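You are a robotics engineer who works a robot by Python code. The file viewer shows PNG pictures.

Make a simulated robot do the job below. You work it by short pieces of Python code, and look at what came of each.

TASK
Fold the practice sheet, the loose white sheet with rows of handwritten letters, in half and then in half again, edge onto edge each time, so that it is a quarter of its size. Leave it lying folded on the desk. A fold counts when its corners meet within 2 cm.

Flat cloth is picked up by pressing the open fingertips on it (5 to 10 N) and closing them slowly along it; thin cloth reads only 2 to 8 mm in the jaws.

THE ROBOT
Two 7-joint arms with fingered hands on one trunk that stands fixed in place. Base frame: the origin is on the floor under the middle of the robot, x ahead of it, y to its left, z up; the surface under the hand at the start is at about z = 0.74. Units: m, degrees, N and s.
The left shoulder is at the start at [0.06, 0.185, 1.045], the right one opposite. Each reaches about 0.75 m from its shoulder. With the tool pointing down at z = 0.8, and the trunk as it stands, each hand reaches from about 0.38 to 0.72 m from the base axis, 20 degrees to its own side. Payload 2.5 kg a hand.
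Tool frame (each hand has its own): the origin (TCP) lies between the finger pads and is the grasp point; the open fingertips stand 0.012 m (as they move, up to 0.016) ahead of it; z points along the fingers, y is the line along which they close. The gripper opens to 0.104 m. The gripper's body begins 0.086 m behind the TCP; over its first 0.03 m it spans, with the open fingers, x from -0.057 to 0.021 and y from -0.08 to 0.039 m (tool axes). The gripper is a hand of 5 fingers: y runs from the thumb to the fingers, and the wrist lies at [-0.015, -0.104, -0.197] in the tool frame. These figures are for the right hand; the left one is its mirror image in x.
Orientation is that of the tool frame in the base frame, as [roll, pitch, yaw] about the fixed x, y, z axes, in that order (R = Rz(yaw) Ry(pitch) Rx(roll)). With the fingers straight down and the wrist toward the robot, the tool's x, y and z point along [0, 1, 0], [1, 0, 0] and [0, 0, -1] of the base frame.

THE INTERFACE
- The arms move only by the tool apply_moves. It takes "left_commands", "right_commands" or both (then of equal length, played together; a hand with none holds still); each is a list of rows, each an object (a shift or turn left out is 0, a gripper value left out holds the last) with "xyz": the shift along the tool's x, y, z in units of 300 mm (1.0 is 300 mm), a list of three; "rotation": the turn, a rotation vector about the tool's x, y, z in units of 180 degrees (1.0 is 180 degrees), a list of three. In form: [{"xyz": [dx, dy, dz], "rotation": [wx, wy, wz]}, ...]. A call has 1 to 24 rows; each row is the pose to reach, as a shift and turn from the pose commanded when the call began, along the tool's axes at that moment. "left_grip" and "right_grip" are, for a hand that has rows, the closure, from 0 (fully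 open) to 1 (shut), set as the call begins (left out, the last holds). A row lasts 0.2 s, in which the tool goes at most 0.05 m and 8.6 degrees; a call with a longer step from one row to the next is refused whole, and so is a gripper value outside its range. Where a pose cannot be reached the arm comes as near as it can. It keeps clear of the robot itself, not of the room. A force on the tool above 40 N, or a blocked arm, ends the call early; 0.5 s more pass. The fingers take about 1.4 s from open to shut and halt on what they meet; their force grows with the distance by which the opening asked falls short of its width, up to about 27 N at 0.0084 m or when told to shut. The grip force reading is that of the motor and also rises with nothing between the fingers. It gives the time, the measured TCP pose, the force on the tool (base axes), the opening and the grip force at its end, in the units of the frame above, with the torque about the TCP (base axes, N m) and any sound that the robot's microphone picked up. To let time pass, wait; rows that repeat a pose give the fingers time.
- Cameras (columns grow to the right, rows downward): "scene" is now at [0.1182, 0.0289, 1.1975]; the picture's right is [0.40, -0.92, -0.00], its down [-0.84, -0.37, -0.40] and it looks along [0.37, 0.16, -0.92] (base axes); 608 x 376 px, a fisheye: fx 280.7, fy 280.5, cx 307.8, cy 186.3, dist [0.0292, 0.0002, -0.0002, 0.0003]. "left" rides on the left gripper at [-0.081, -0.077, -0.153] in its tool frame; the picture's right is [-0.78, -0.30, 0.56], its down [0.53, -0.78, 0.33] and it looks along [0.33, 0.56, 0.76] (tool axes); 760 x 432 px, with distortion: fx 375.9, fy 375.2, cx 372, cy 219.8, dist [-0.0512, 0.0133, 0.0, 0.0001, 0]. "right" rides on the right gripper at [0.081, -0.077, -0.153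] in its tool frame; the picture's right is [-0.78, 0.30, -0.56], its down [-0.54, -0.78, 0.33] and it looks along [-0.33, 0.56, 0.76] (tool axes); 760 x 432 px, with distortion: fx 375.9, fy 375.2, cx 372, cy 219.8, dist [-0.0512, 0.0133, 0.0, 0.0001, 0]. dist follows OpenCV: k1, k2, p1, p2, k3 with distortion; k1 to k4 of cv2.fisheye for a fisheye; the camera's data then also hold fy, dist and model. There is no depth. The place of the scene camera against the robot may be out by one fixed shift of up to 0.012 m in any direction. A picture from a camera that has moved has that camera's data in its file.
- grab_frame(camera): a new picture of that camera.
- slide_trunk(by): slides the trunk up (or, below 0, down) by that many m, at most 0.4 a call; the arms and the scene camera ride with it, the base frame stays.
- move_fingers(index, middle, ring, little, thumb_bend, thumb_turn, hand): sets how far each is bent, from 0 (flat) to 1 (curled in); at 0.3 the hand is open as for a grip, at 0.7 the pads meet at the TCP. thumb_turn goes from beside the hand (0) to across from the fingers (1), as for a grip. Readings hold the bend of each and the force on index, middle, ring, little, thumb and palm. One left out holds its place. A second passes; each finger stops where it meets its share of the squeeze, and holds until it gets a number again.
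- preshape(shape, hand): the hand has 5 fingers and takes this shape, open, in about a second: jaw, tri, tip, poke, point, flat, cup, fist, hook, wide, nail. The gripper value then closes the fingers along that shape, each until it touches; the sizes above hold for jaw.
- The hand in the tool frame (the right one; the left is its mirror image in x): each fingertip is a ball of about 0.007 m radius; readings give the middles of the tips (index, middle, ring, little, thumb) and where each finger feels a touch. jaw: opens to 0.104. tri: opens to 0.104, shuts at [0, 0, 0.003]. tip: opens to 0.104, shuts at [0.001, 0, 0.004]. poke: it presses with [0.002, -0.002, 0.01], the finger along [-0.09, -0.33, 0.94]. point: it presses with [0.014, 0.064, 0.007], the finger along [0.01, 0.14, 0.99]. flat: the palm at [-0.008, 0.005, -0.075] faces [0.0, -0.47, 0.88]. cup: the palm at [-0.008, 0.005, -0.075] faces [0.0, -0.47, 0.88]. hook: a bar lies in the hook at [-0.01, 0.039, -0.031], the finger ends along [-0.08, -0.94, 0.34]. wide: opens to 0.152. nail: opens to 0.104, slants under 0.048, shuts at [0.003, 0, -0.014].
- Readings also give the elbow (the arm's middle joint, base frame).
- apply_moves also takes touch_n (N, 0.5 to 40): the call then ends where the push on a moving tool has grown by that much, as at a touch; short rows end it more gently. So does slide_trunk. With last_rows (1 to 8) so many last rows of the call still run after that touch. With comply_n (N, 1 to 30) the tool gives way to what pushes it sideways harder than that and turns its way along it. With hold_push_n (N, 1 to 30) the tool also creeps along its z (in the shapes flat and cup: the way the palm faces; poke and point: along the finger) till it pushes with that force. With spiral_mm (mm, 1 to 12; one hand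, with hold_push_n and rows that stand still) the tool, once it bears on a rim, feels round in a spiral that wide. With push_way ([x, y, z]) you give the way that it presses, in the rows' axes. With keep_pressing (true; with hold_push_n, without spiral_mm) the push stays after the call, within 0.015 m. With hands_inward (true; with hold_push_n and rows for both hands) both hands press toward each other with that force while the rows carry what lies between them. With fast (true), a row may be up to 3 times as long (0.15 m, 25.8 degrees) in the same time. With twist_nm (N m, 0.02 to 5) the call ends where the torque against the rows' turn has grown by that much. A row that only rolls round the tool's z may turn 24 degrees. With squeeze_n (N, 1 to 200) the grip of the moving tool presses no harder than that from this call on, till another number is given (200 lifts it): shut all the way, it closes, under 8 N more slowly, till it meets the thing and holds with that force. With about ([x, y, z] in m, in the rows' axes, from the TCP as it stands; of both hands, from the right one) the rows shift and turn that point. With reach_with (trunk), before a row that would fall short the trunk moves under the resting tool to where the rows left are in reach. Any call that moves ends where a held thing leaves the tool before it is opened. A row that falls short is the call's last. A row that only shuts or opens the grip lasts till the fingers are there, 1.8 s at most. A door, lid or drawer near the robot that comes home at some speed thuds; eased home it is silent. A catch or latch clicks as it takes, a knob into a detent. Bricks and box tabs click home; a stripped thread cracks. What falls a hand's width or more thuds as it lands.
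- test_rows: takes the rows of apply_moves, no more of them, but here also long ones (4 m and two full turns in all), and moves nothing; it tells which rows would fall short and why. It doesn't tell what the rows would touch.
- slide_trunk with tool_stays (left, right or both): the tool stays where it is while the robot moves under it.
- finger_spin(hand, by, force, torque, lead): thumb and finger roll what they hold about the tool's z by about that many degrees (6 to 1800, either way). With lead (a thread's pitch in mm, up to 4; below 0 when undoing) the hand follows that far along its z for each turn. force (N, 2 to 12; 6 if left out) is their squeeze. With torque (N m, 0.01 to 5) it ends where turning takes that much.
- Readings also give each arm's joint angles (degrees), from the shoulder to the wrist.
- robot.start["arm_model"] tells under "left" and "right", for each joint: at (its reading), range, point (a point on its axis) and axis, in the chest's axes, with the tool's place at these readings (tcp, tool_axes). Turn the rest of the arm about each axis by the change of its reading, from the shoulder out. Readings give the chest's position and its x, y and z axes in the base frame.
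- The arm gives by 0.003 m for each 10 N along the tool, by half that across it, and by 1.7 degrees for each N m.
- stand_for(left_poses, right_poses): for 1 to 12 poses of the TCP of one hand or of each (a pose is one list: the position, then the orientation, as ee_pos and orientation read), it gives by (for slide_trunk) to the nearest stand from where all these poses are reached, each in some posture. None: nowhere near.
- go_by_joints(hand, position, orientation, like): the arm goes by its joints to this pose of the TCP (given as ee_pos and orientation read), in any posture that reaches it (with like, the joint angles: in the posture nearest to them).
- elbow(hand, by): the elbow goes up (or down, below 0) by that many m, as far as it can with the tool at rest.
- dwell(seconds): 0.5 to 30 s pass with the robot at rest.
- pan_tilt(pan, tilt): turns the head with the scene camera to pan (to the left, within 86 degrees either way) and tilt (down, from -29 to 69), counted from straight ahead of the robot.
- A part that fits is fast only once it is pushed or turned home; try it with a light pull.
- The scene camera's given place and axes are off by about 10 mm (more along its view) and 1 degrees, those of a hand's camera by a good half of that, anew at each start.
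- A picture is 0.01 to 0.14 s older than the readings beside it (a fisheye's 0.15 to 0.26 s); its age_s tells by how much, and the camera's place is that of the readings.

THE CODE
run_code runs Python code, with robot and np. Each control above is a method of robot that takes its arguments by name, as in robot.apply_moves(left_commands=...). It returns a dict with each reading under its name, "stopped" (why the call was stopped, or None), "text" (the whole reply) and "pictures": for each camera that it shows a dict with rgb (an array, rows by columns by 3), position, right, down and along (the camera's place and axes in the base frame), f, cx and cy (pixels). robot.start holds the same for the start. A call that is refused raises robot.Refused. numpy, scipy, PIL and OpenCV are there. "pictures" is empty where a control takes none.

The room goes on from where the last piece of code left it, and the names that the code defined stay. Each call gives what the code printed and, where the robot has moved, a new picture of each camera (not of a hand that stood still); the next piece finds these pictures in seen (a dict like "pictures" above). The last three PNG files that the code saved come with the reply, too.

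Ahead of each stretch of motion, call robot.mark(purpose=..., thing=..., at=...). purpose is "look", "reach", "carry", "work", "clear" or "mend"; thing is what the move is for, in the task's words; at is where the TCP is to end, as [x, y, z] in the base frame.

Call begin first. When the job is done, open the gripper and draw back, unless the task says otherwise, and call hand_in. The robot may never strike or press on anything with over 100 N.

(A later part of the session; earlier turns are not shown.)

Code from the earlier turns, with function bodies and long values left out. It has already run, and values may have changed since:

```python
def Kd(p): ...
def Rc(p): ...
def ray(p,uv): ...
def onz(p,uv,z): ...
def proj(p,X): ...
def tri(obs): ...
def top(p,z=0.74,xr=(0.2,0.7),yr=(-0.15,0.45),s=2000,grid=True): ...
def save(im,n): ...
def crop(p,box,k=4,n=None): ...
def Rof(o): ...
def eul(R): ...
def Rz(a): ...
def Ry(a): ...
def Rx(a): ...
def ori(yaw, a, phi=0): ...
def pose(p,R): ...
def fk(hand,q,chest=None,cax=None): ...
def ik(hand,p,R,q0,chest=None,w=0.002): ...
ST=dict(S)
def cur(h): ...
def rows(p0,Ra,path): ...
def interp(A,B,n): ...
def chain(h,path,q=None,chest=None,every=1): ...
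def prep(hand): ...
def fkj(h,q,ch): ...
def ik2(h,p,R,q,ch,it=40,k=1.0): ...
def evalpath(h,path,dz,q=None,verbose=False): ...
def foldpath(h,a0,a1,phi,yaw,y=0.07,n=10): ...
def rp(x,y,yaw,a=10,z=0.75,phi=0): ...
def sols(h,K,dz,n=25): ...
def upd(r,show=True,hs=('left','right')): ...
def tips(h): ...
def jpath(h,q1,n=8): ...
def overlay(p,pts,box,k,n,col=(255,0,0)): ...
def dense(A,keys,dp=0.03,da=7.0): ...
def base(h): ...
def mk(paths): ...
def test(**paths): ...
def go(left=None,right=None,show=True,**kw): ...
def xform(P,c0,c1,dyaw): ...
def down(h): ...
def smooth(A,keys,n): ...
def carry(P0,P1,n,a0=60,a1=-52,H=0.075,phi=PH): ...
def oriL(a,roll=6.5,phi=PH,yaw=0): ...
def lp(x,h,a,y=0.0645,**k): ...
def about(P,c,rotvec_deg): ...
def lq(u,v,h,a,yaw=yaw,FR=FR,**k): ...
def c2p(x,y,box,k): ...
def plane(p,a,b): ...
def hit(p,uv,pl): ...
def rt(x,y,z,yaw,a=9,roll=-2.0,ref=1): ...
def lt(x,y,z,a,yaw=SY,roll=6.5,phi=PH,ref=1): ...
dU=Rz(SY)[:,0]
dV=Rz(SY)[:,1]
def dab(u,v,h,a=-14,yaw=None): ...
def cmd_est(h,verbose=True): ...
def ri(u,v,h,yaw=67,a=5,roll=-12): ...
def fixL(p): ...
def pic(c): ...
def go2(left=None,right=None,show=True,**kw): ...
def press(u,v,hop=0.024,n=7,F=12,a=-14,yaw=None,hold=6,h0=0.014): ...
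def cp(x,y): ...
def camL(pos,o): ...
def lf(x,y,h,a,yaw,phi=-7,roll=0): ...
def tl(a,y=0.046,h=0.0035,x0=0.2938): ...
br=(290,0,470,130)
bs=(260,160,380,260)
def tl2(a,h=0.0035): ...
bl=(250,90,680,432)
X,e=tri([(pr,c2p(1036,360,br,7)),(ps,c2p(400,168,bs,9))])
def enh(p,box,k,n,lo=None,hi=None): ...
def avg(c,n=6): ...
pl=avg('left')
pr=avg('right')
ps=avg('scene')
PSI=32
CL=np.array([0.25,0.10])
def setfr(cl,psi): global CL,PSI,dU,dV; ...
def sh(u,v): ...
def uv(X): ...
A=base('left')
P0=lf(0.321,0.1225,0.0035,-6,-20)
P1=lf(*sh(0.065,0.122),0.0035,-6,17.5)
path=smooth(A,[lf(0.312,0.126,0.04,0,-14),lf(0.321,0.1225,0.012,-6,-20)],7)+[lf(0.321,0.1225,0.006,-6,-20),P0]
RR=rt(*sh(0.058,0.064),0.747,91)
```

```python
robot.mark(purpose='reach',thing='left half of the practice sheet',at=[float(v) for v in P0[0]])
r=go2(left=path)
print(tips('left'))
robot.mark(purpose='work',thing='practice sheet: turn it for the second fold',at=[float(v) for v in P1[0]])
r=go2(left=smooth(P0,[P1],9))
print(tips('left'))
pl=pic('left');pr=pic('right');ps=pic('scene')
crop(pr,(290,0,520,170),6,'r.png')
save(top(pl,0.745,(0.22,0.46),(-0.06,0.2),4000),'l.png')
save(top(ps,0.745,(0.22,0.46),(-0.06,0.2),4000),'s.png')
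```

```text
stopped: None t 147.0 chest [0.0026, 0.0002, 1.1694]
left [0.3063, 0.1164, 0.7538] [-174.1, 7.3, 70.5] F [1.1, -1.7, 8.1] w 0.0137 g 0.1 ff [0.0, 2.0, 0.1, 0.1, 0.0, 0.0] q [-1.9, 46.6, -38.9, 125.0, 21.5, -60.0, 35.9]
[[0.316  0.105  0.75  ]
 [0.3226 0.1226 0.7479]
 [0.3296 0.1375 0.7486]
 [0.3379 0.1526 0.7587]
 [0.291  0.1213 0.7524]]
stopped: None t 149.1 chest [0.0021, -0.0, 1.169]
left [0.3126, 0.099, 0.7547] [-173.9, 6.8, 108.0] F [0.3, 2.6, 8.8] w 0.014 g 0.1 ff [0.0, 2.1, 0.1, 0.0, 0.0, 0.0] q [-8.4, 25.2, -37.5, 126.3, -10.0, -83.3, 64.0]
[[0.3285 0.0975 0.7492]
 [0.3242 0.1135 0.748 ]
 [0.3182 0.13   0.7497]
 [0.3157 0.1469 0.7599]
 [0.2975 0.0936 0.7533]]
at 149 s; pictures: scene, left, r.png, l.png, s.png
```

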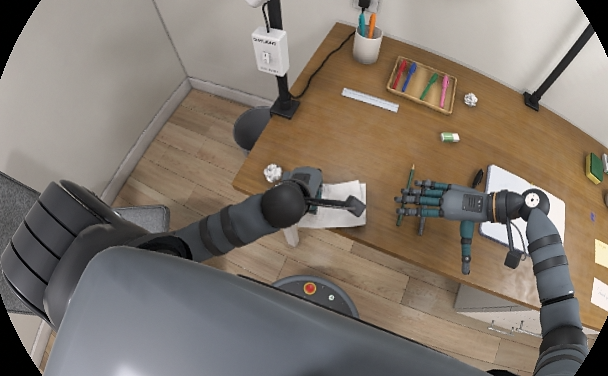

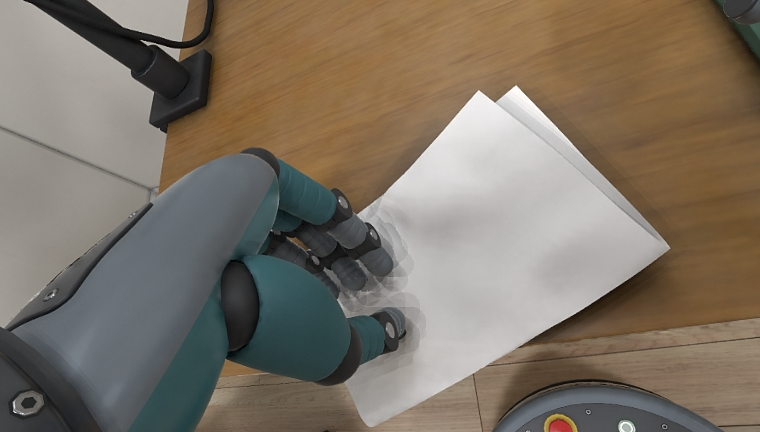

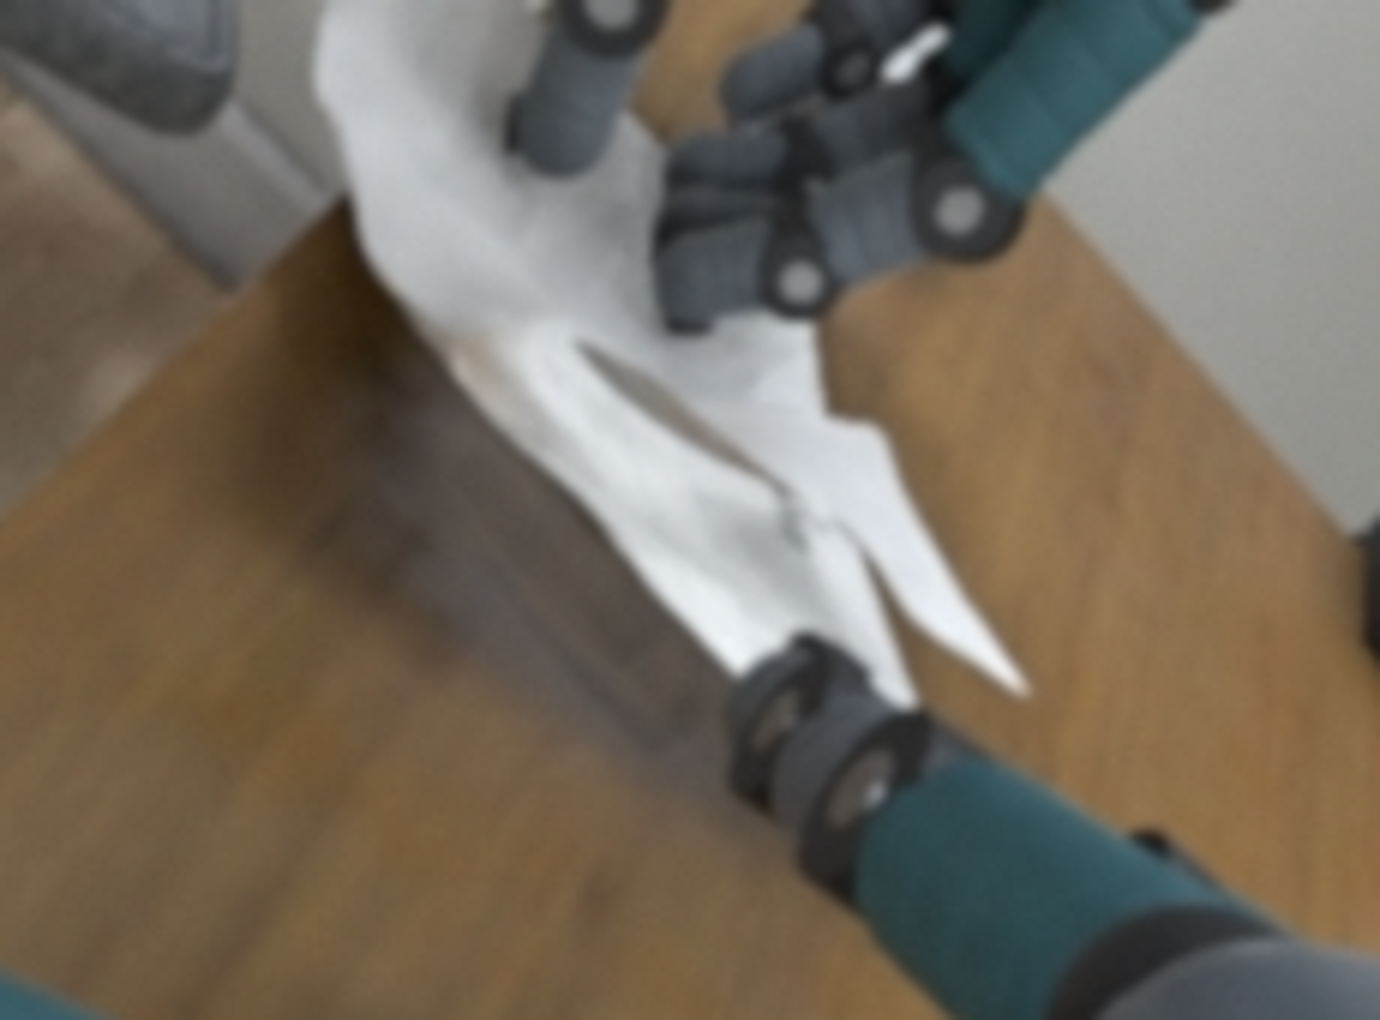

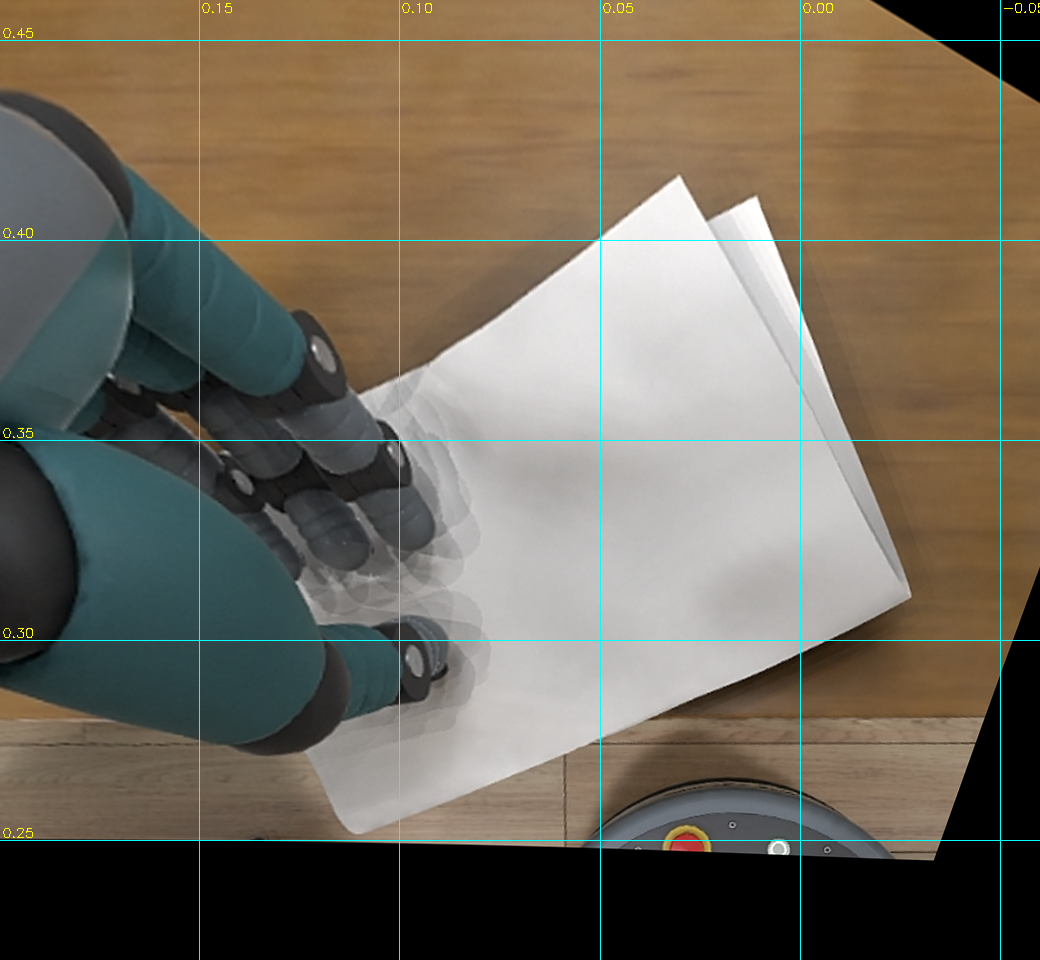

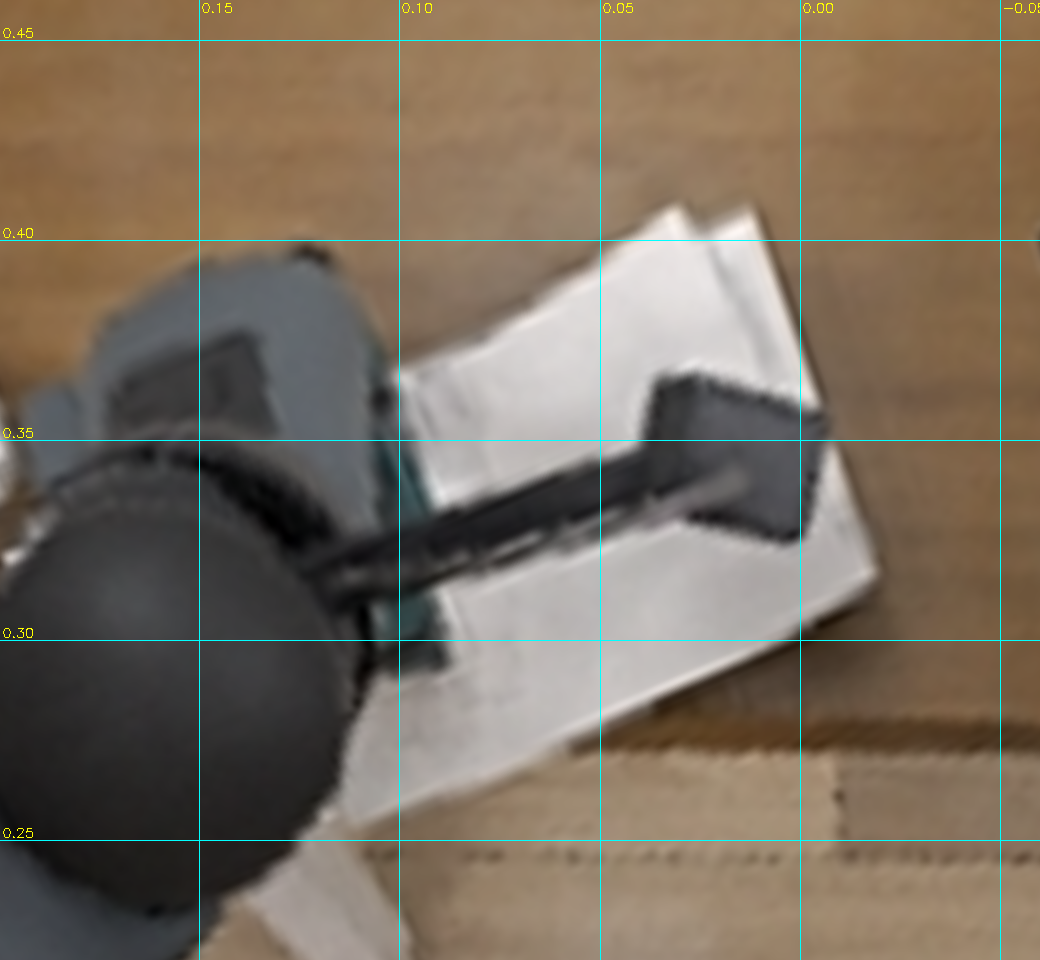

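```python
def t2w(c,r,xr=(0.22,0.46),yr=(-0.06,0.2),s=4000,z=0.745): return np.array([xr[1]-r/s,yr[1]-c/s,z])
br2=(290,0,520,170)
for nm,a,c,b in [('LR',(757,196),(752,203),None),('UR',(680,175),(680,203),(1031,697)),('CR',(912,596),(880,572),None),('CL',(356,834),(350,826),None)]:
    obs=[(pl,proj(pl,t2w(*a))[0]),(ps,proj(ps,t2w(*c))[0])]
    if b: obs.append((pr,c2p(*b,br2,6)))
    X,e=tri(obs);print(nm,X,e,uv(X))
print(pl['position'])
pl=avg('left');enh(pl,(320,70,690,432),3,'l.png',130,235)
```

```text
LR [0.4055 0.0117 0.7523] [array([-1.1,  0.2]), array([0.2, 0.1])] [[ 0.0851 -0.0093  0.0123]]
UR [0.396  0.0294 0.7694] [array([-0.9,  1.6]), array([0.1, 0.4]), array([1.5, 0.5])] [[0.0864 0.0107 0.0294]]
CR [ 0.3027 -0.0166  0.7859] [array([ 0.1, -0.2]), array([-0.,  0.])] [[-0.0171  0.0212  0.0459]]
CL [0.2524 0.1115 0.7461] [array([-2. , -1.7]), array([0.2, 0.5])] [[0.0081 0.1564 0.0061]]
[0.2749 0.0216 0.9221]
at 149 s; pictures: l.png
```

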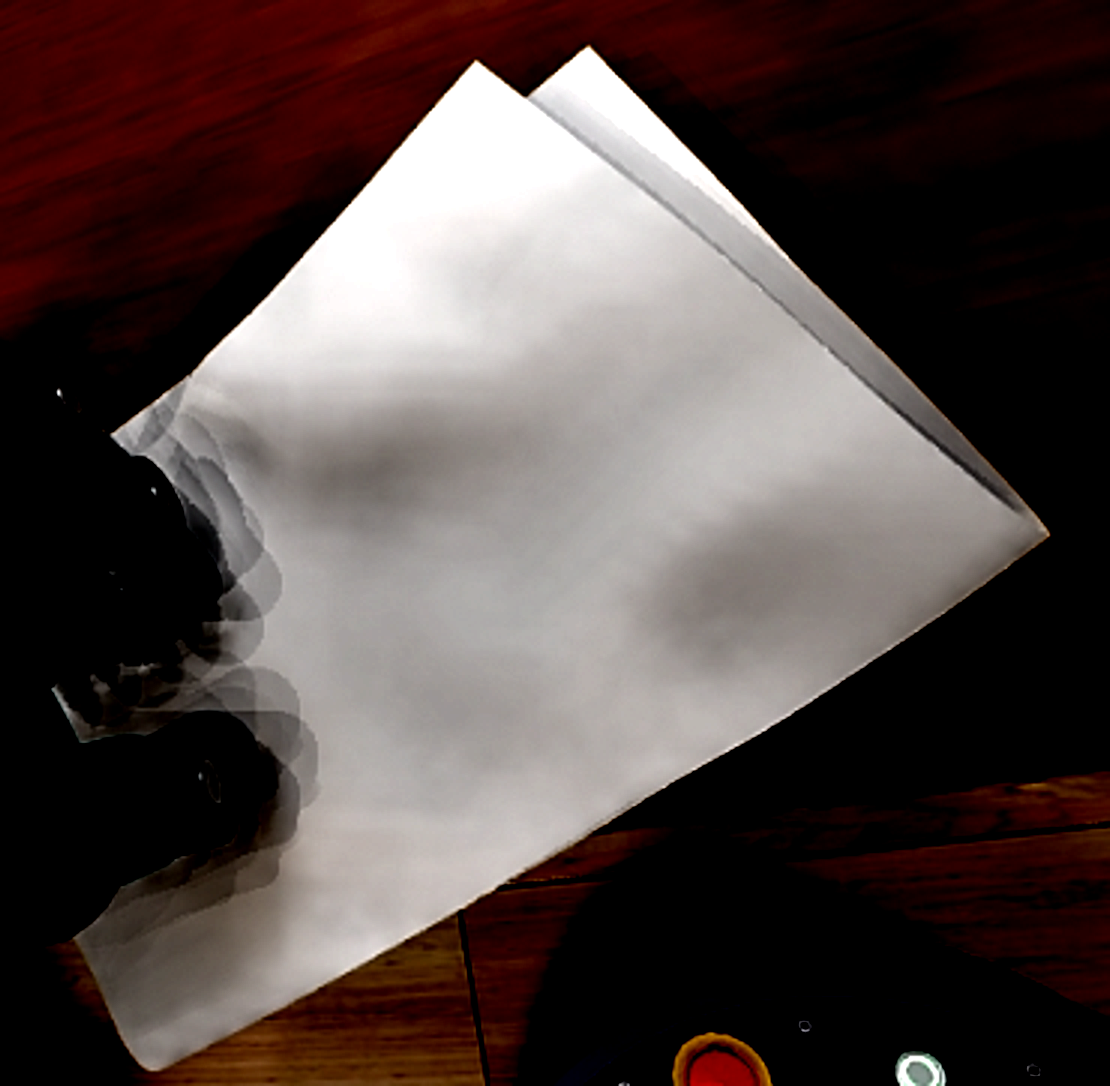

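```python
setfr([0.2524,0.1115],22)
def rr(u,v,h,dy=0,a=9,roll=-2): return rt(*sh(u,v),0.74+h,PSI+59+dy,a=a,roll=roll)
T=rr(0.066,0.072,0.009,7)
robot.mark(purpose='reach',thing='practice sheet: right half beside the middle line',at=[float(v) for v in T[0]])
r=upd(robot.move_fingers(index=0.05,middle=0.02,ring=0.065,hand='right'),hs=['right'])
print(ST['right_fingertips'],ST['right_bend'])
A=base('right')
path=smooth(A,[rr(0.068,0.02,0.058,10),rr(0.066,0.074,0.04,7),rr(0.066,0.076,0.02,7),T],11)
test(right=path)
r=go2(right=path)
print(uv(tips('right')));print(uv(tips('left')))
pl=pic('left');pr=pic('right');ps=pic('scene')
crop(pr,(250,0,600,260),4,'r.png')
save(top(pl,0.745,(0.22,0.46),(-0.06,0.2),4000),'l.png')
save(top(ps,0.745,(0.22,0.46),(-0.06,0.2),4000),'s.png')
```

```text
stopped: None t 150.6 chest [0.0021, 0.0002, 1.1689]
right [0.375, -0.1642, 0.76] [172.5, 1.3, -174.9] F [0.6, 0.1, 0.5] w 0.165 g 0.1 ff [0.1, 0.0, 0.0, 0.0, 0.0, 0.0] q [24.8, 45.1, -38.8, 83.3, -84.6, 71.7, 94.4]
[[0.0104, 0.0905, -0.0183], [-0.0113, 0.105, -0.017], [-0.0319, 0.0948, -0.0214], [-0.0531, 0.0749, -0.0347], [0.1074, -0.0434, -0.0881]] [0.04, 0.02, 0.01, 0.0, 0.06, 0.01]
every row is in reach
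right fingertips at the last pose, as now bent (base frame): [[0.32, 0.054, 0.747], [0.342, 0.066, 0.748], [0.363, 0.056, 0.751], [0.384, 0.034, 0.763], [0.217, -0.085, 0.796]]
stopped: None t 153.3 chest [0.0021, 0.0006, 1.169]
right [0.329, -0.0343, 0.7168] [172.6, 1.5, 178.2] F [-0.6, -0.3, -0.4] w 0.1645 g 0.1 ff [0.1, 0.0, 0.0, 0.0, 0.1, 0.0] q [17.4, 34.3, -49.1, 95.4, -107.2, 53.2, 119.1]
[[ 0.0414  0.0695  0.007 ]
 [ 0.0671  0.0732  0.0075]
 [ 0.0816  0.0551  0.0111]
 [ 0.0921  0.027   0.0222]
 [-0.1057 -0.0214  0.0557]]
[[0.0654 0.1074 0.0093]
 [0.0665 0.1245 0.0085]
 [0.068  0.1413 0.0098]
 [0.072  0.158  0.02  ]
 [0.0352 0.1153 0.0135]]
at 153 s; pictures: scene, right, r.png, l.png, s.png
```

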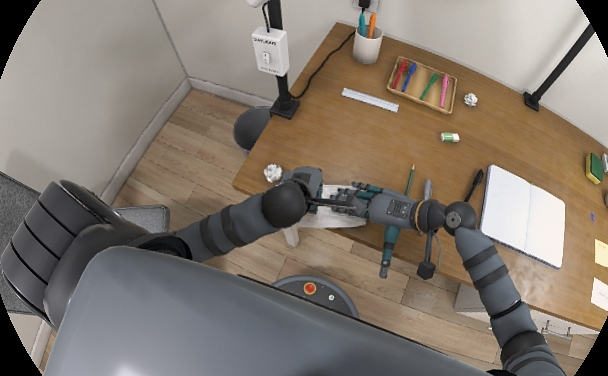

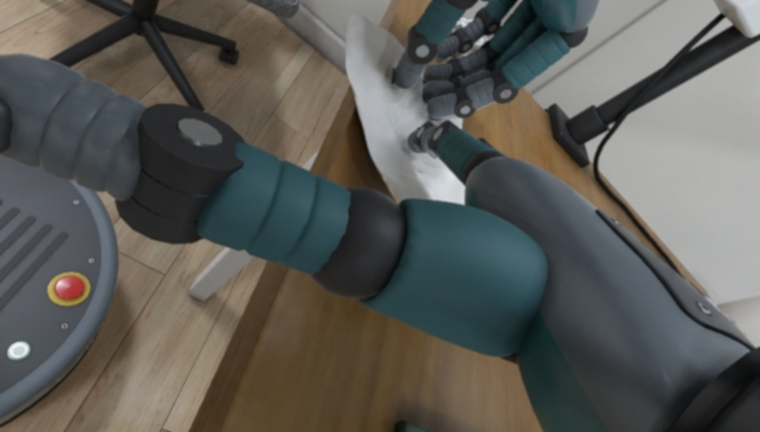

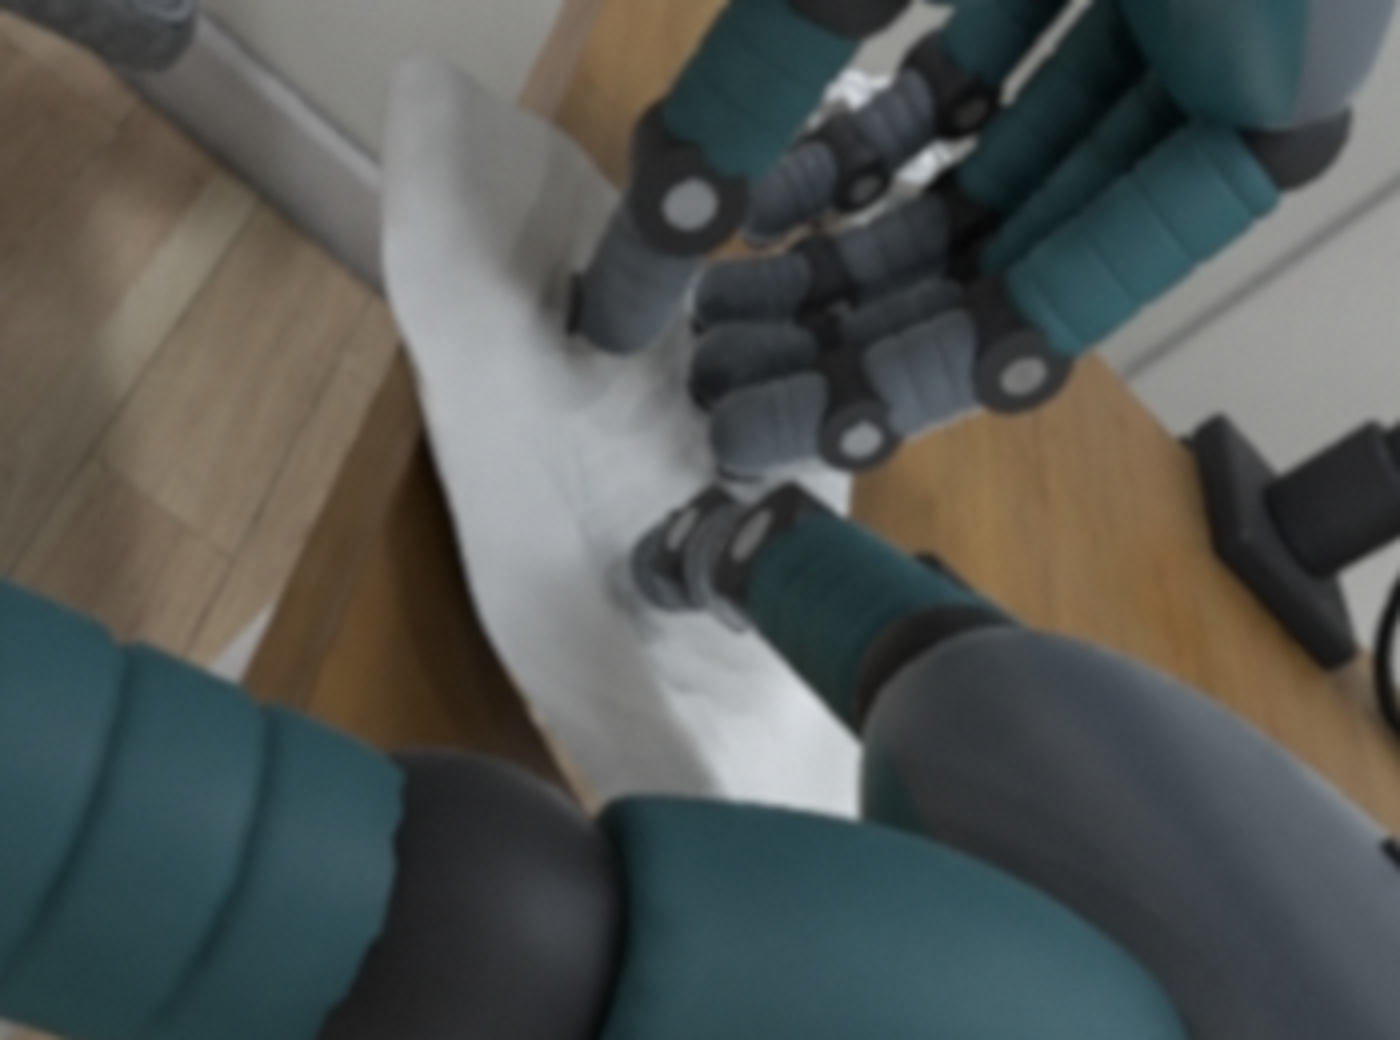

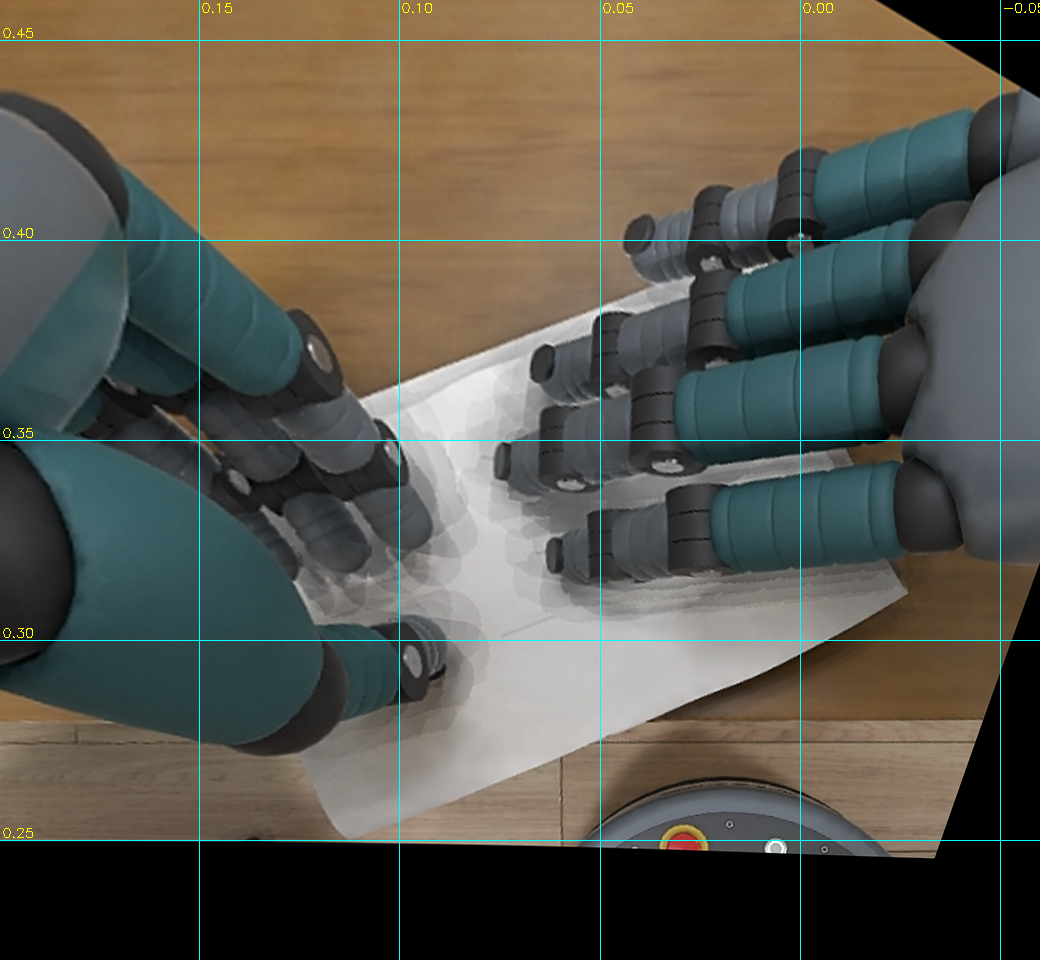

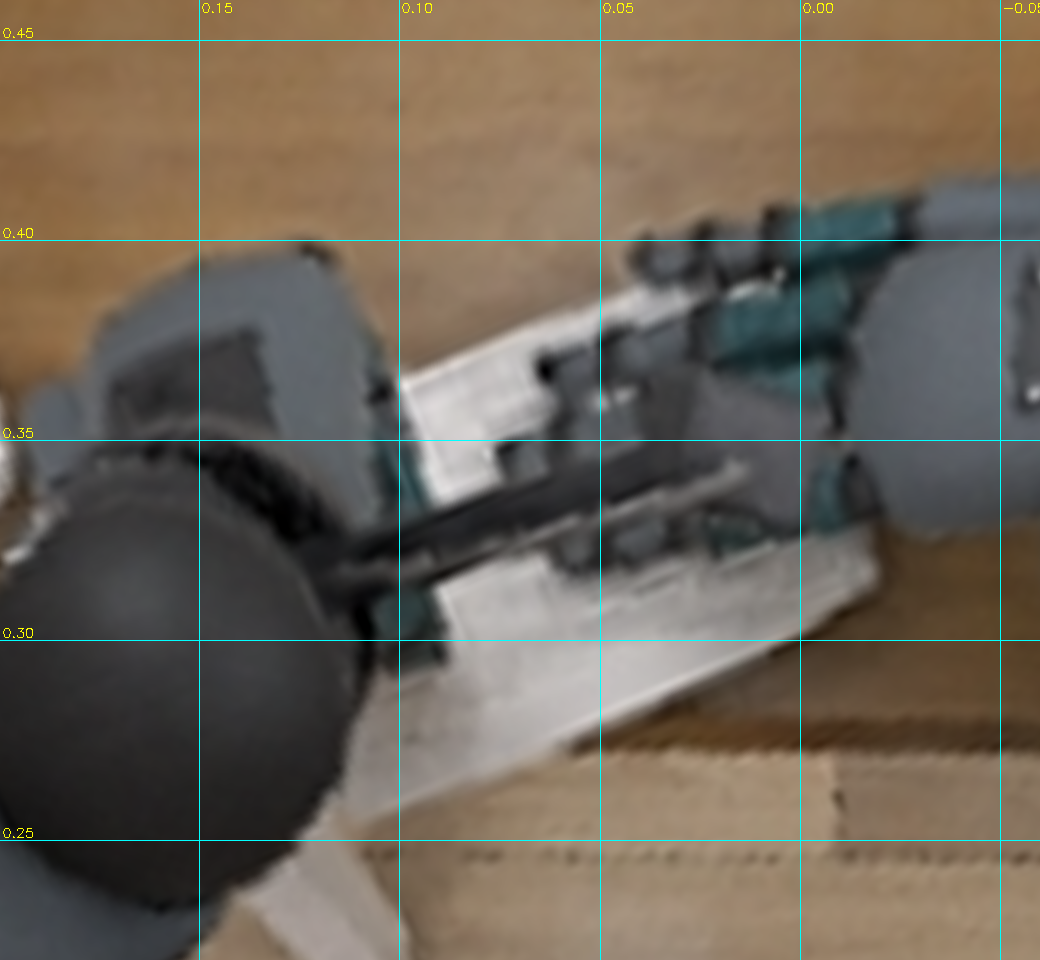

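```python
T=rr(0.066,0.0625,0.0055,0)
robot.mark(purpose='work',thing='practice sheet: smooth the flap edge onto edge',at=[float(v) for v in T[0]])
path=[rr(0.066,0.0715,0.0068,7),rr(0.066,0.070,0.006,6)]+interp(rr(0.066,0.070,0.006,6),T,4)
r=go2(right=path)
print(uv(tips('right')));print(uv(tips('left')),ST['left_wrist_force'])
pl=pic('left');pr=pic('right');ps=pic('scene')
crop(pr,(250,0,600,260),4,'r.png')
save(top(pl,0.745,(0.22,0.46),(-0.06,0.2),4000),'l.png')
save(top(ps,0.745,(0.22,0.46),(-0.06,0.2),4000),'s.png')
```

```text
stopped: None t 155.0 chest [0.0005, -0.0003, 1.169]
right [0.3197, -0.0418, 0.7153] [172.3, 1.5, 171.5] F [-0.1, 0.0, 2.1] w 0.1653 g 0.1 ff [0.1, 0.0, 0.0, 0.0, 0.0, 0.0] q [12.4, 36.7, -47.5, 99.8, -112.3, 48.2, 126.3]
[[ 0.0399  0.0638  0.008 ]
 [ 0.0658  0.0633  0.0081]
 [ 0.0779  0.0434  0.01  ]
 [ 0.085   0.0142  0.0211]
 [-0.1172 -0.011   0.054 ]]
[[0.0653 0.1073 0.009 ]
 [0.0664 0.1244 0.0081]
 [0.0679 0.1412 0.0094]
 [0.0719 0.1579 0.0197]
 [0.0351 0.1153 0.0132]] [1.3, 0.7, 6.9]
at 155 s; pictures: scene, right, r.png, l.png, s.png
```

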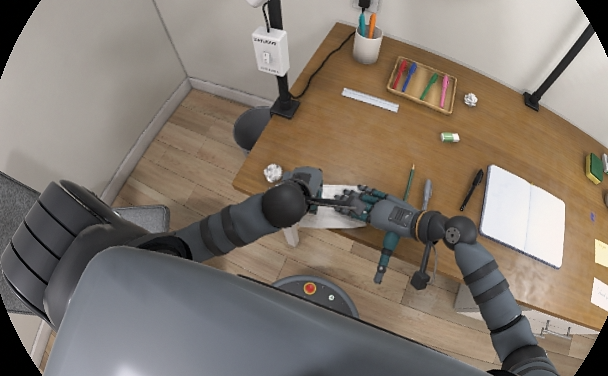

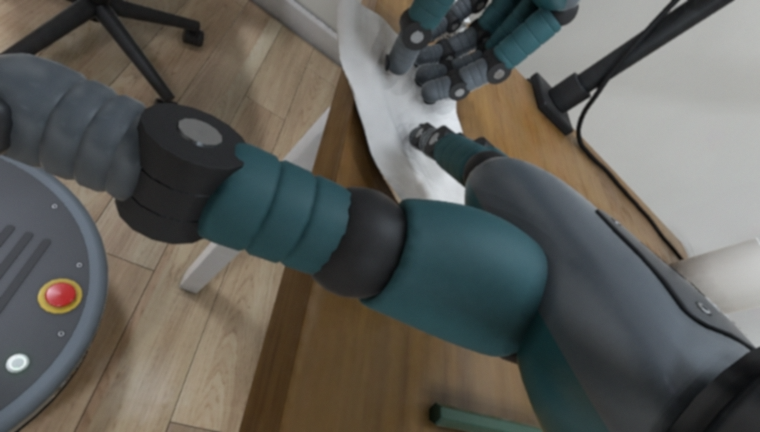

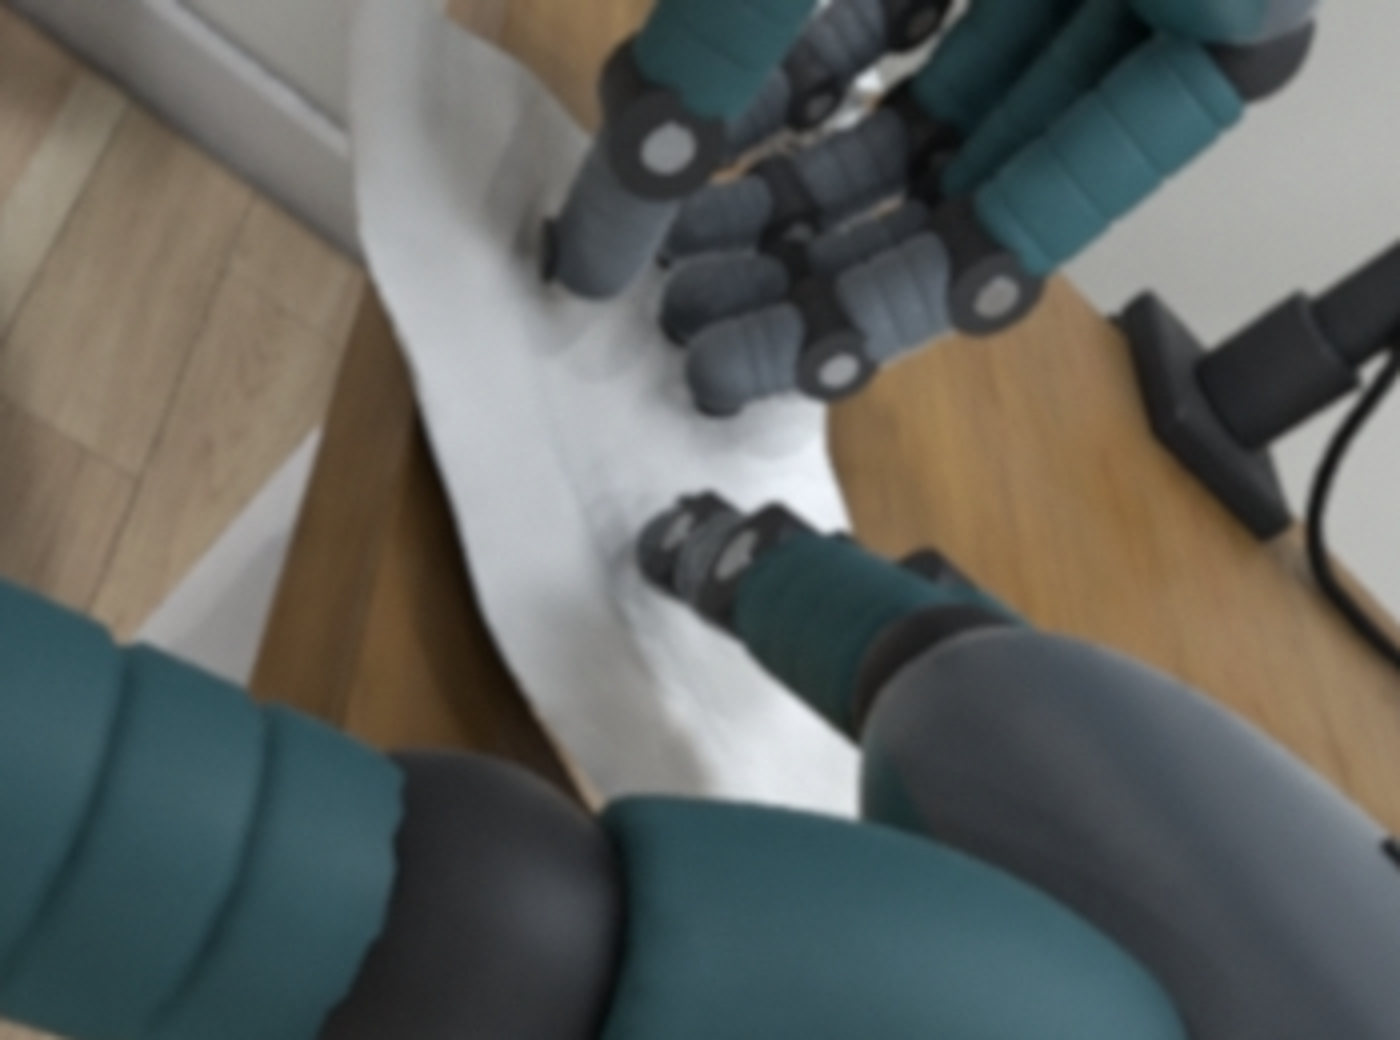

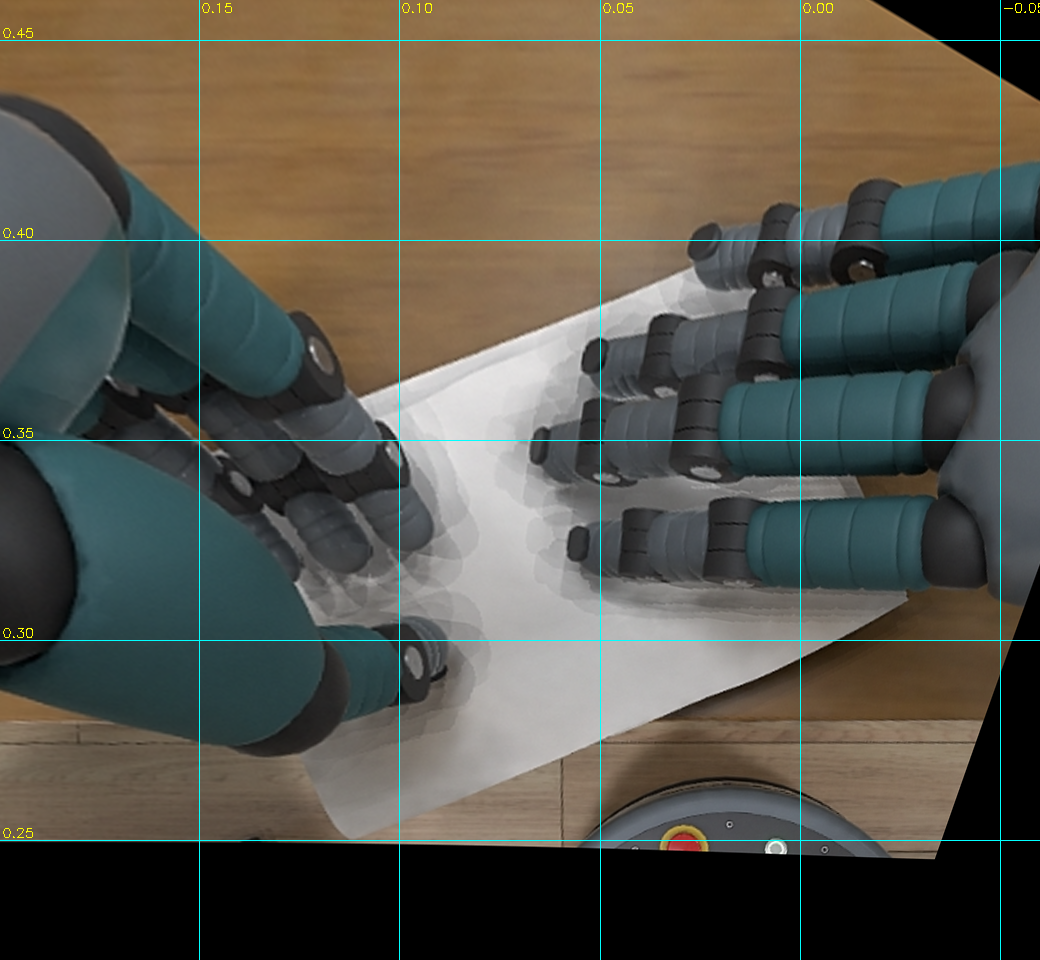

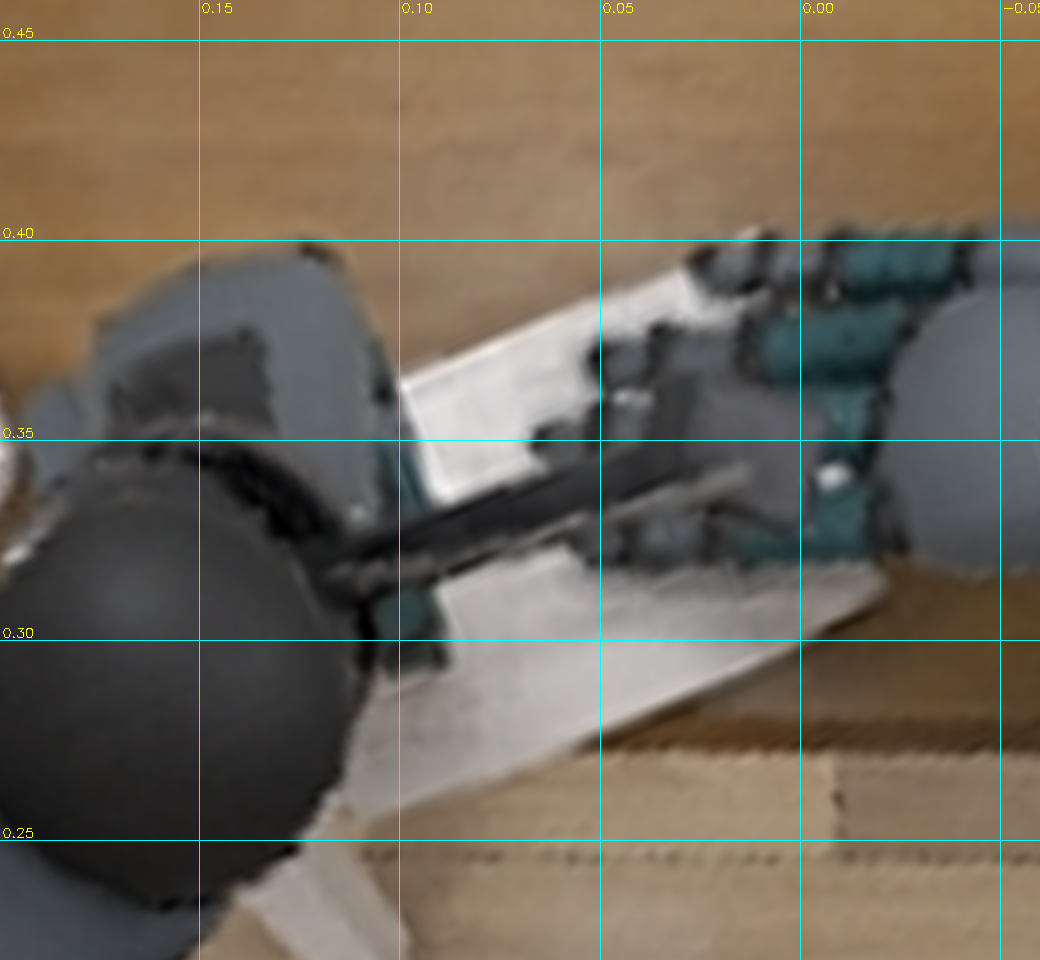

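```python
pl=avg('left');pr=avg('right');ps=avg('scene')
enh(pl,(320,70,690,432),3,'l.png',60,235)
enh(pr,(320,0,500,215),5,'r.png',40,235)
enh(ps,(285,170,385,240),12,'s.png',40,235)
```

```text
at 155 s; pictures: l.png, r.png, s.png
```

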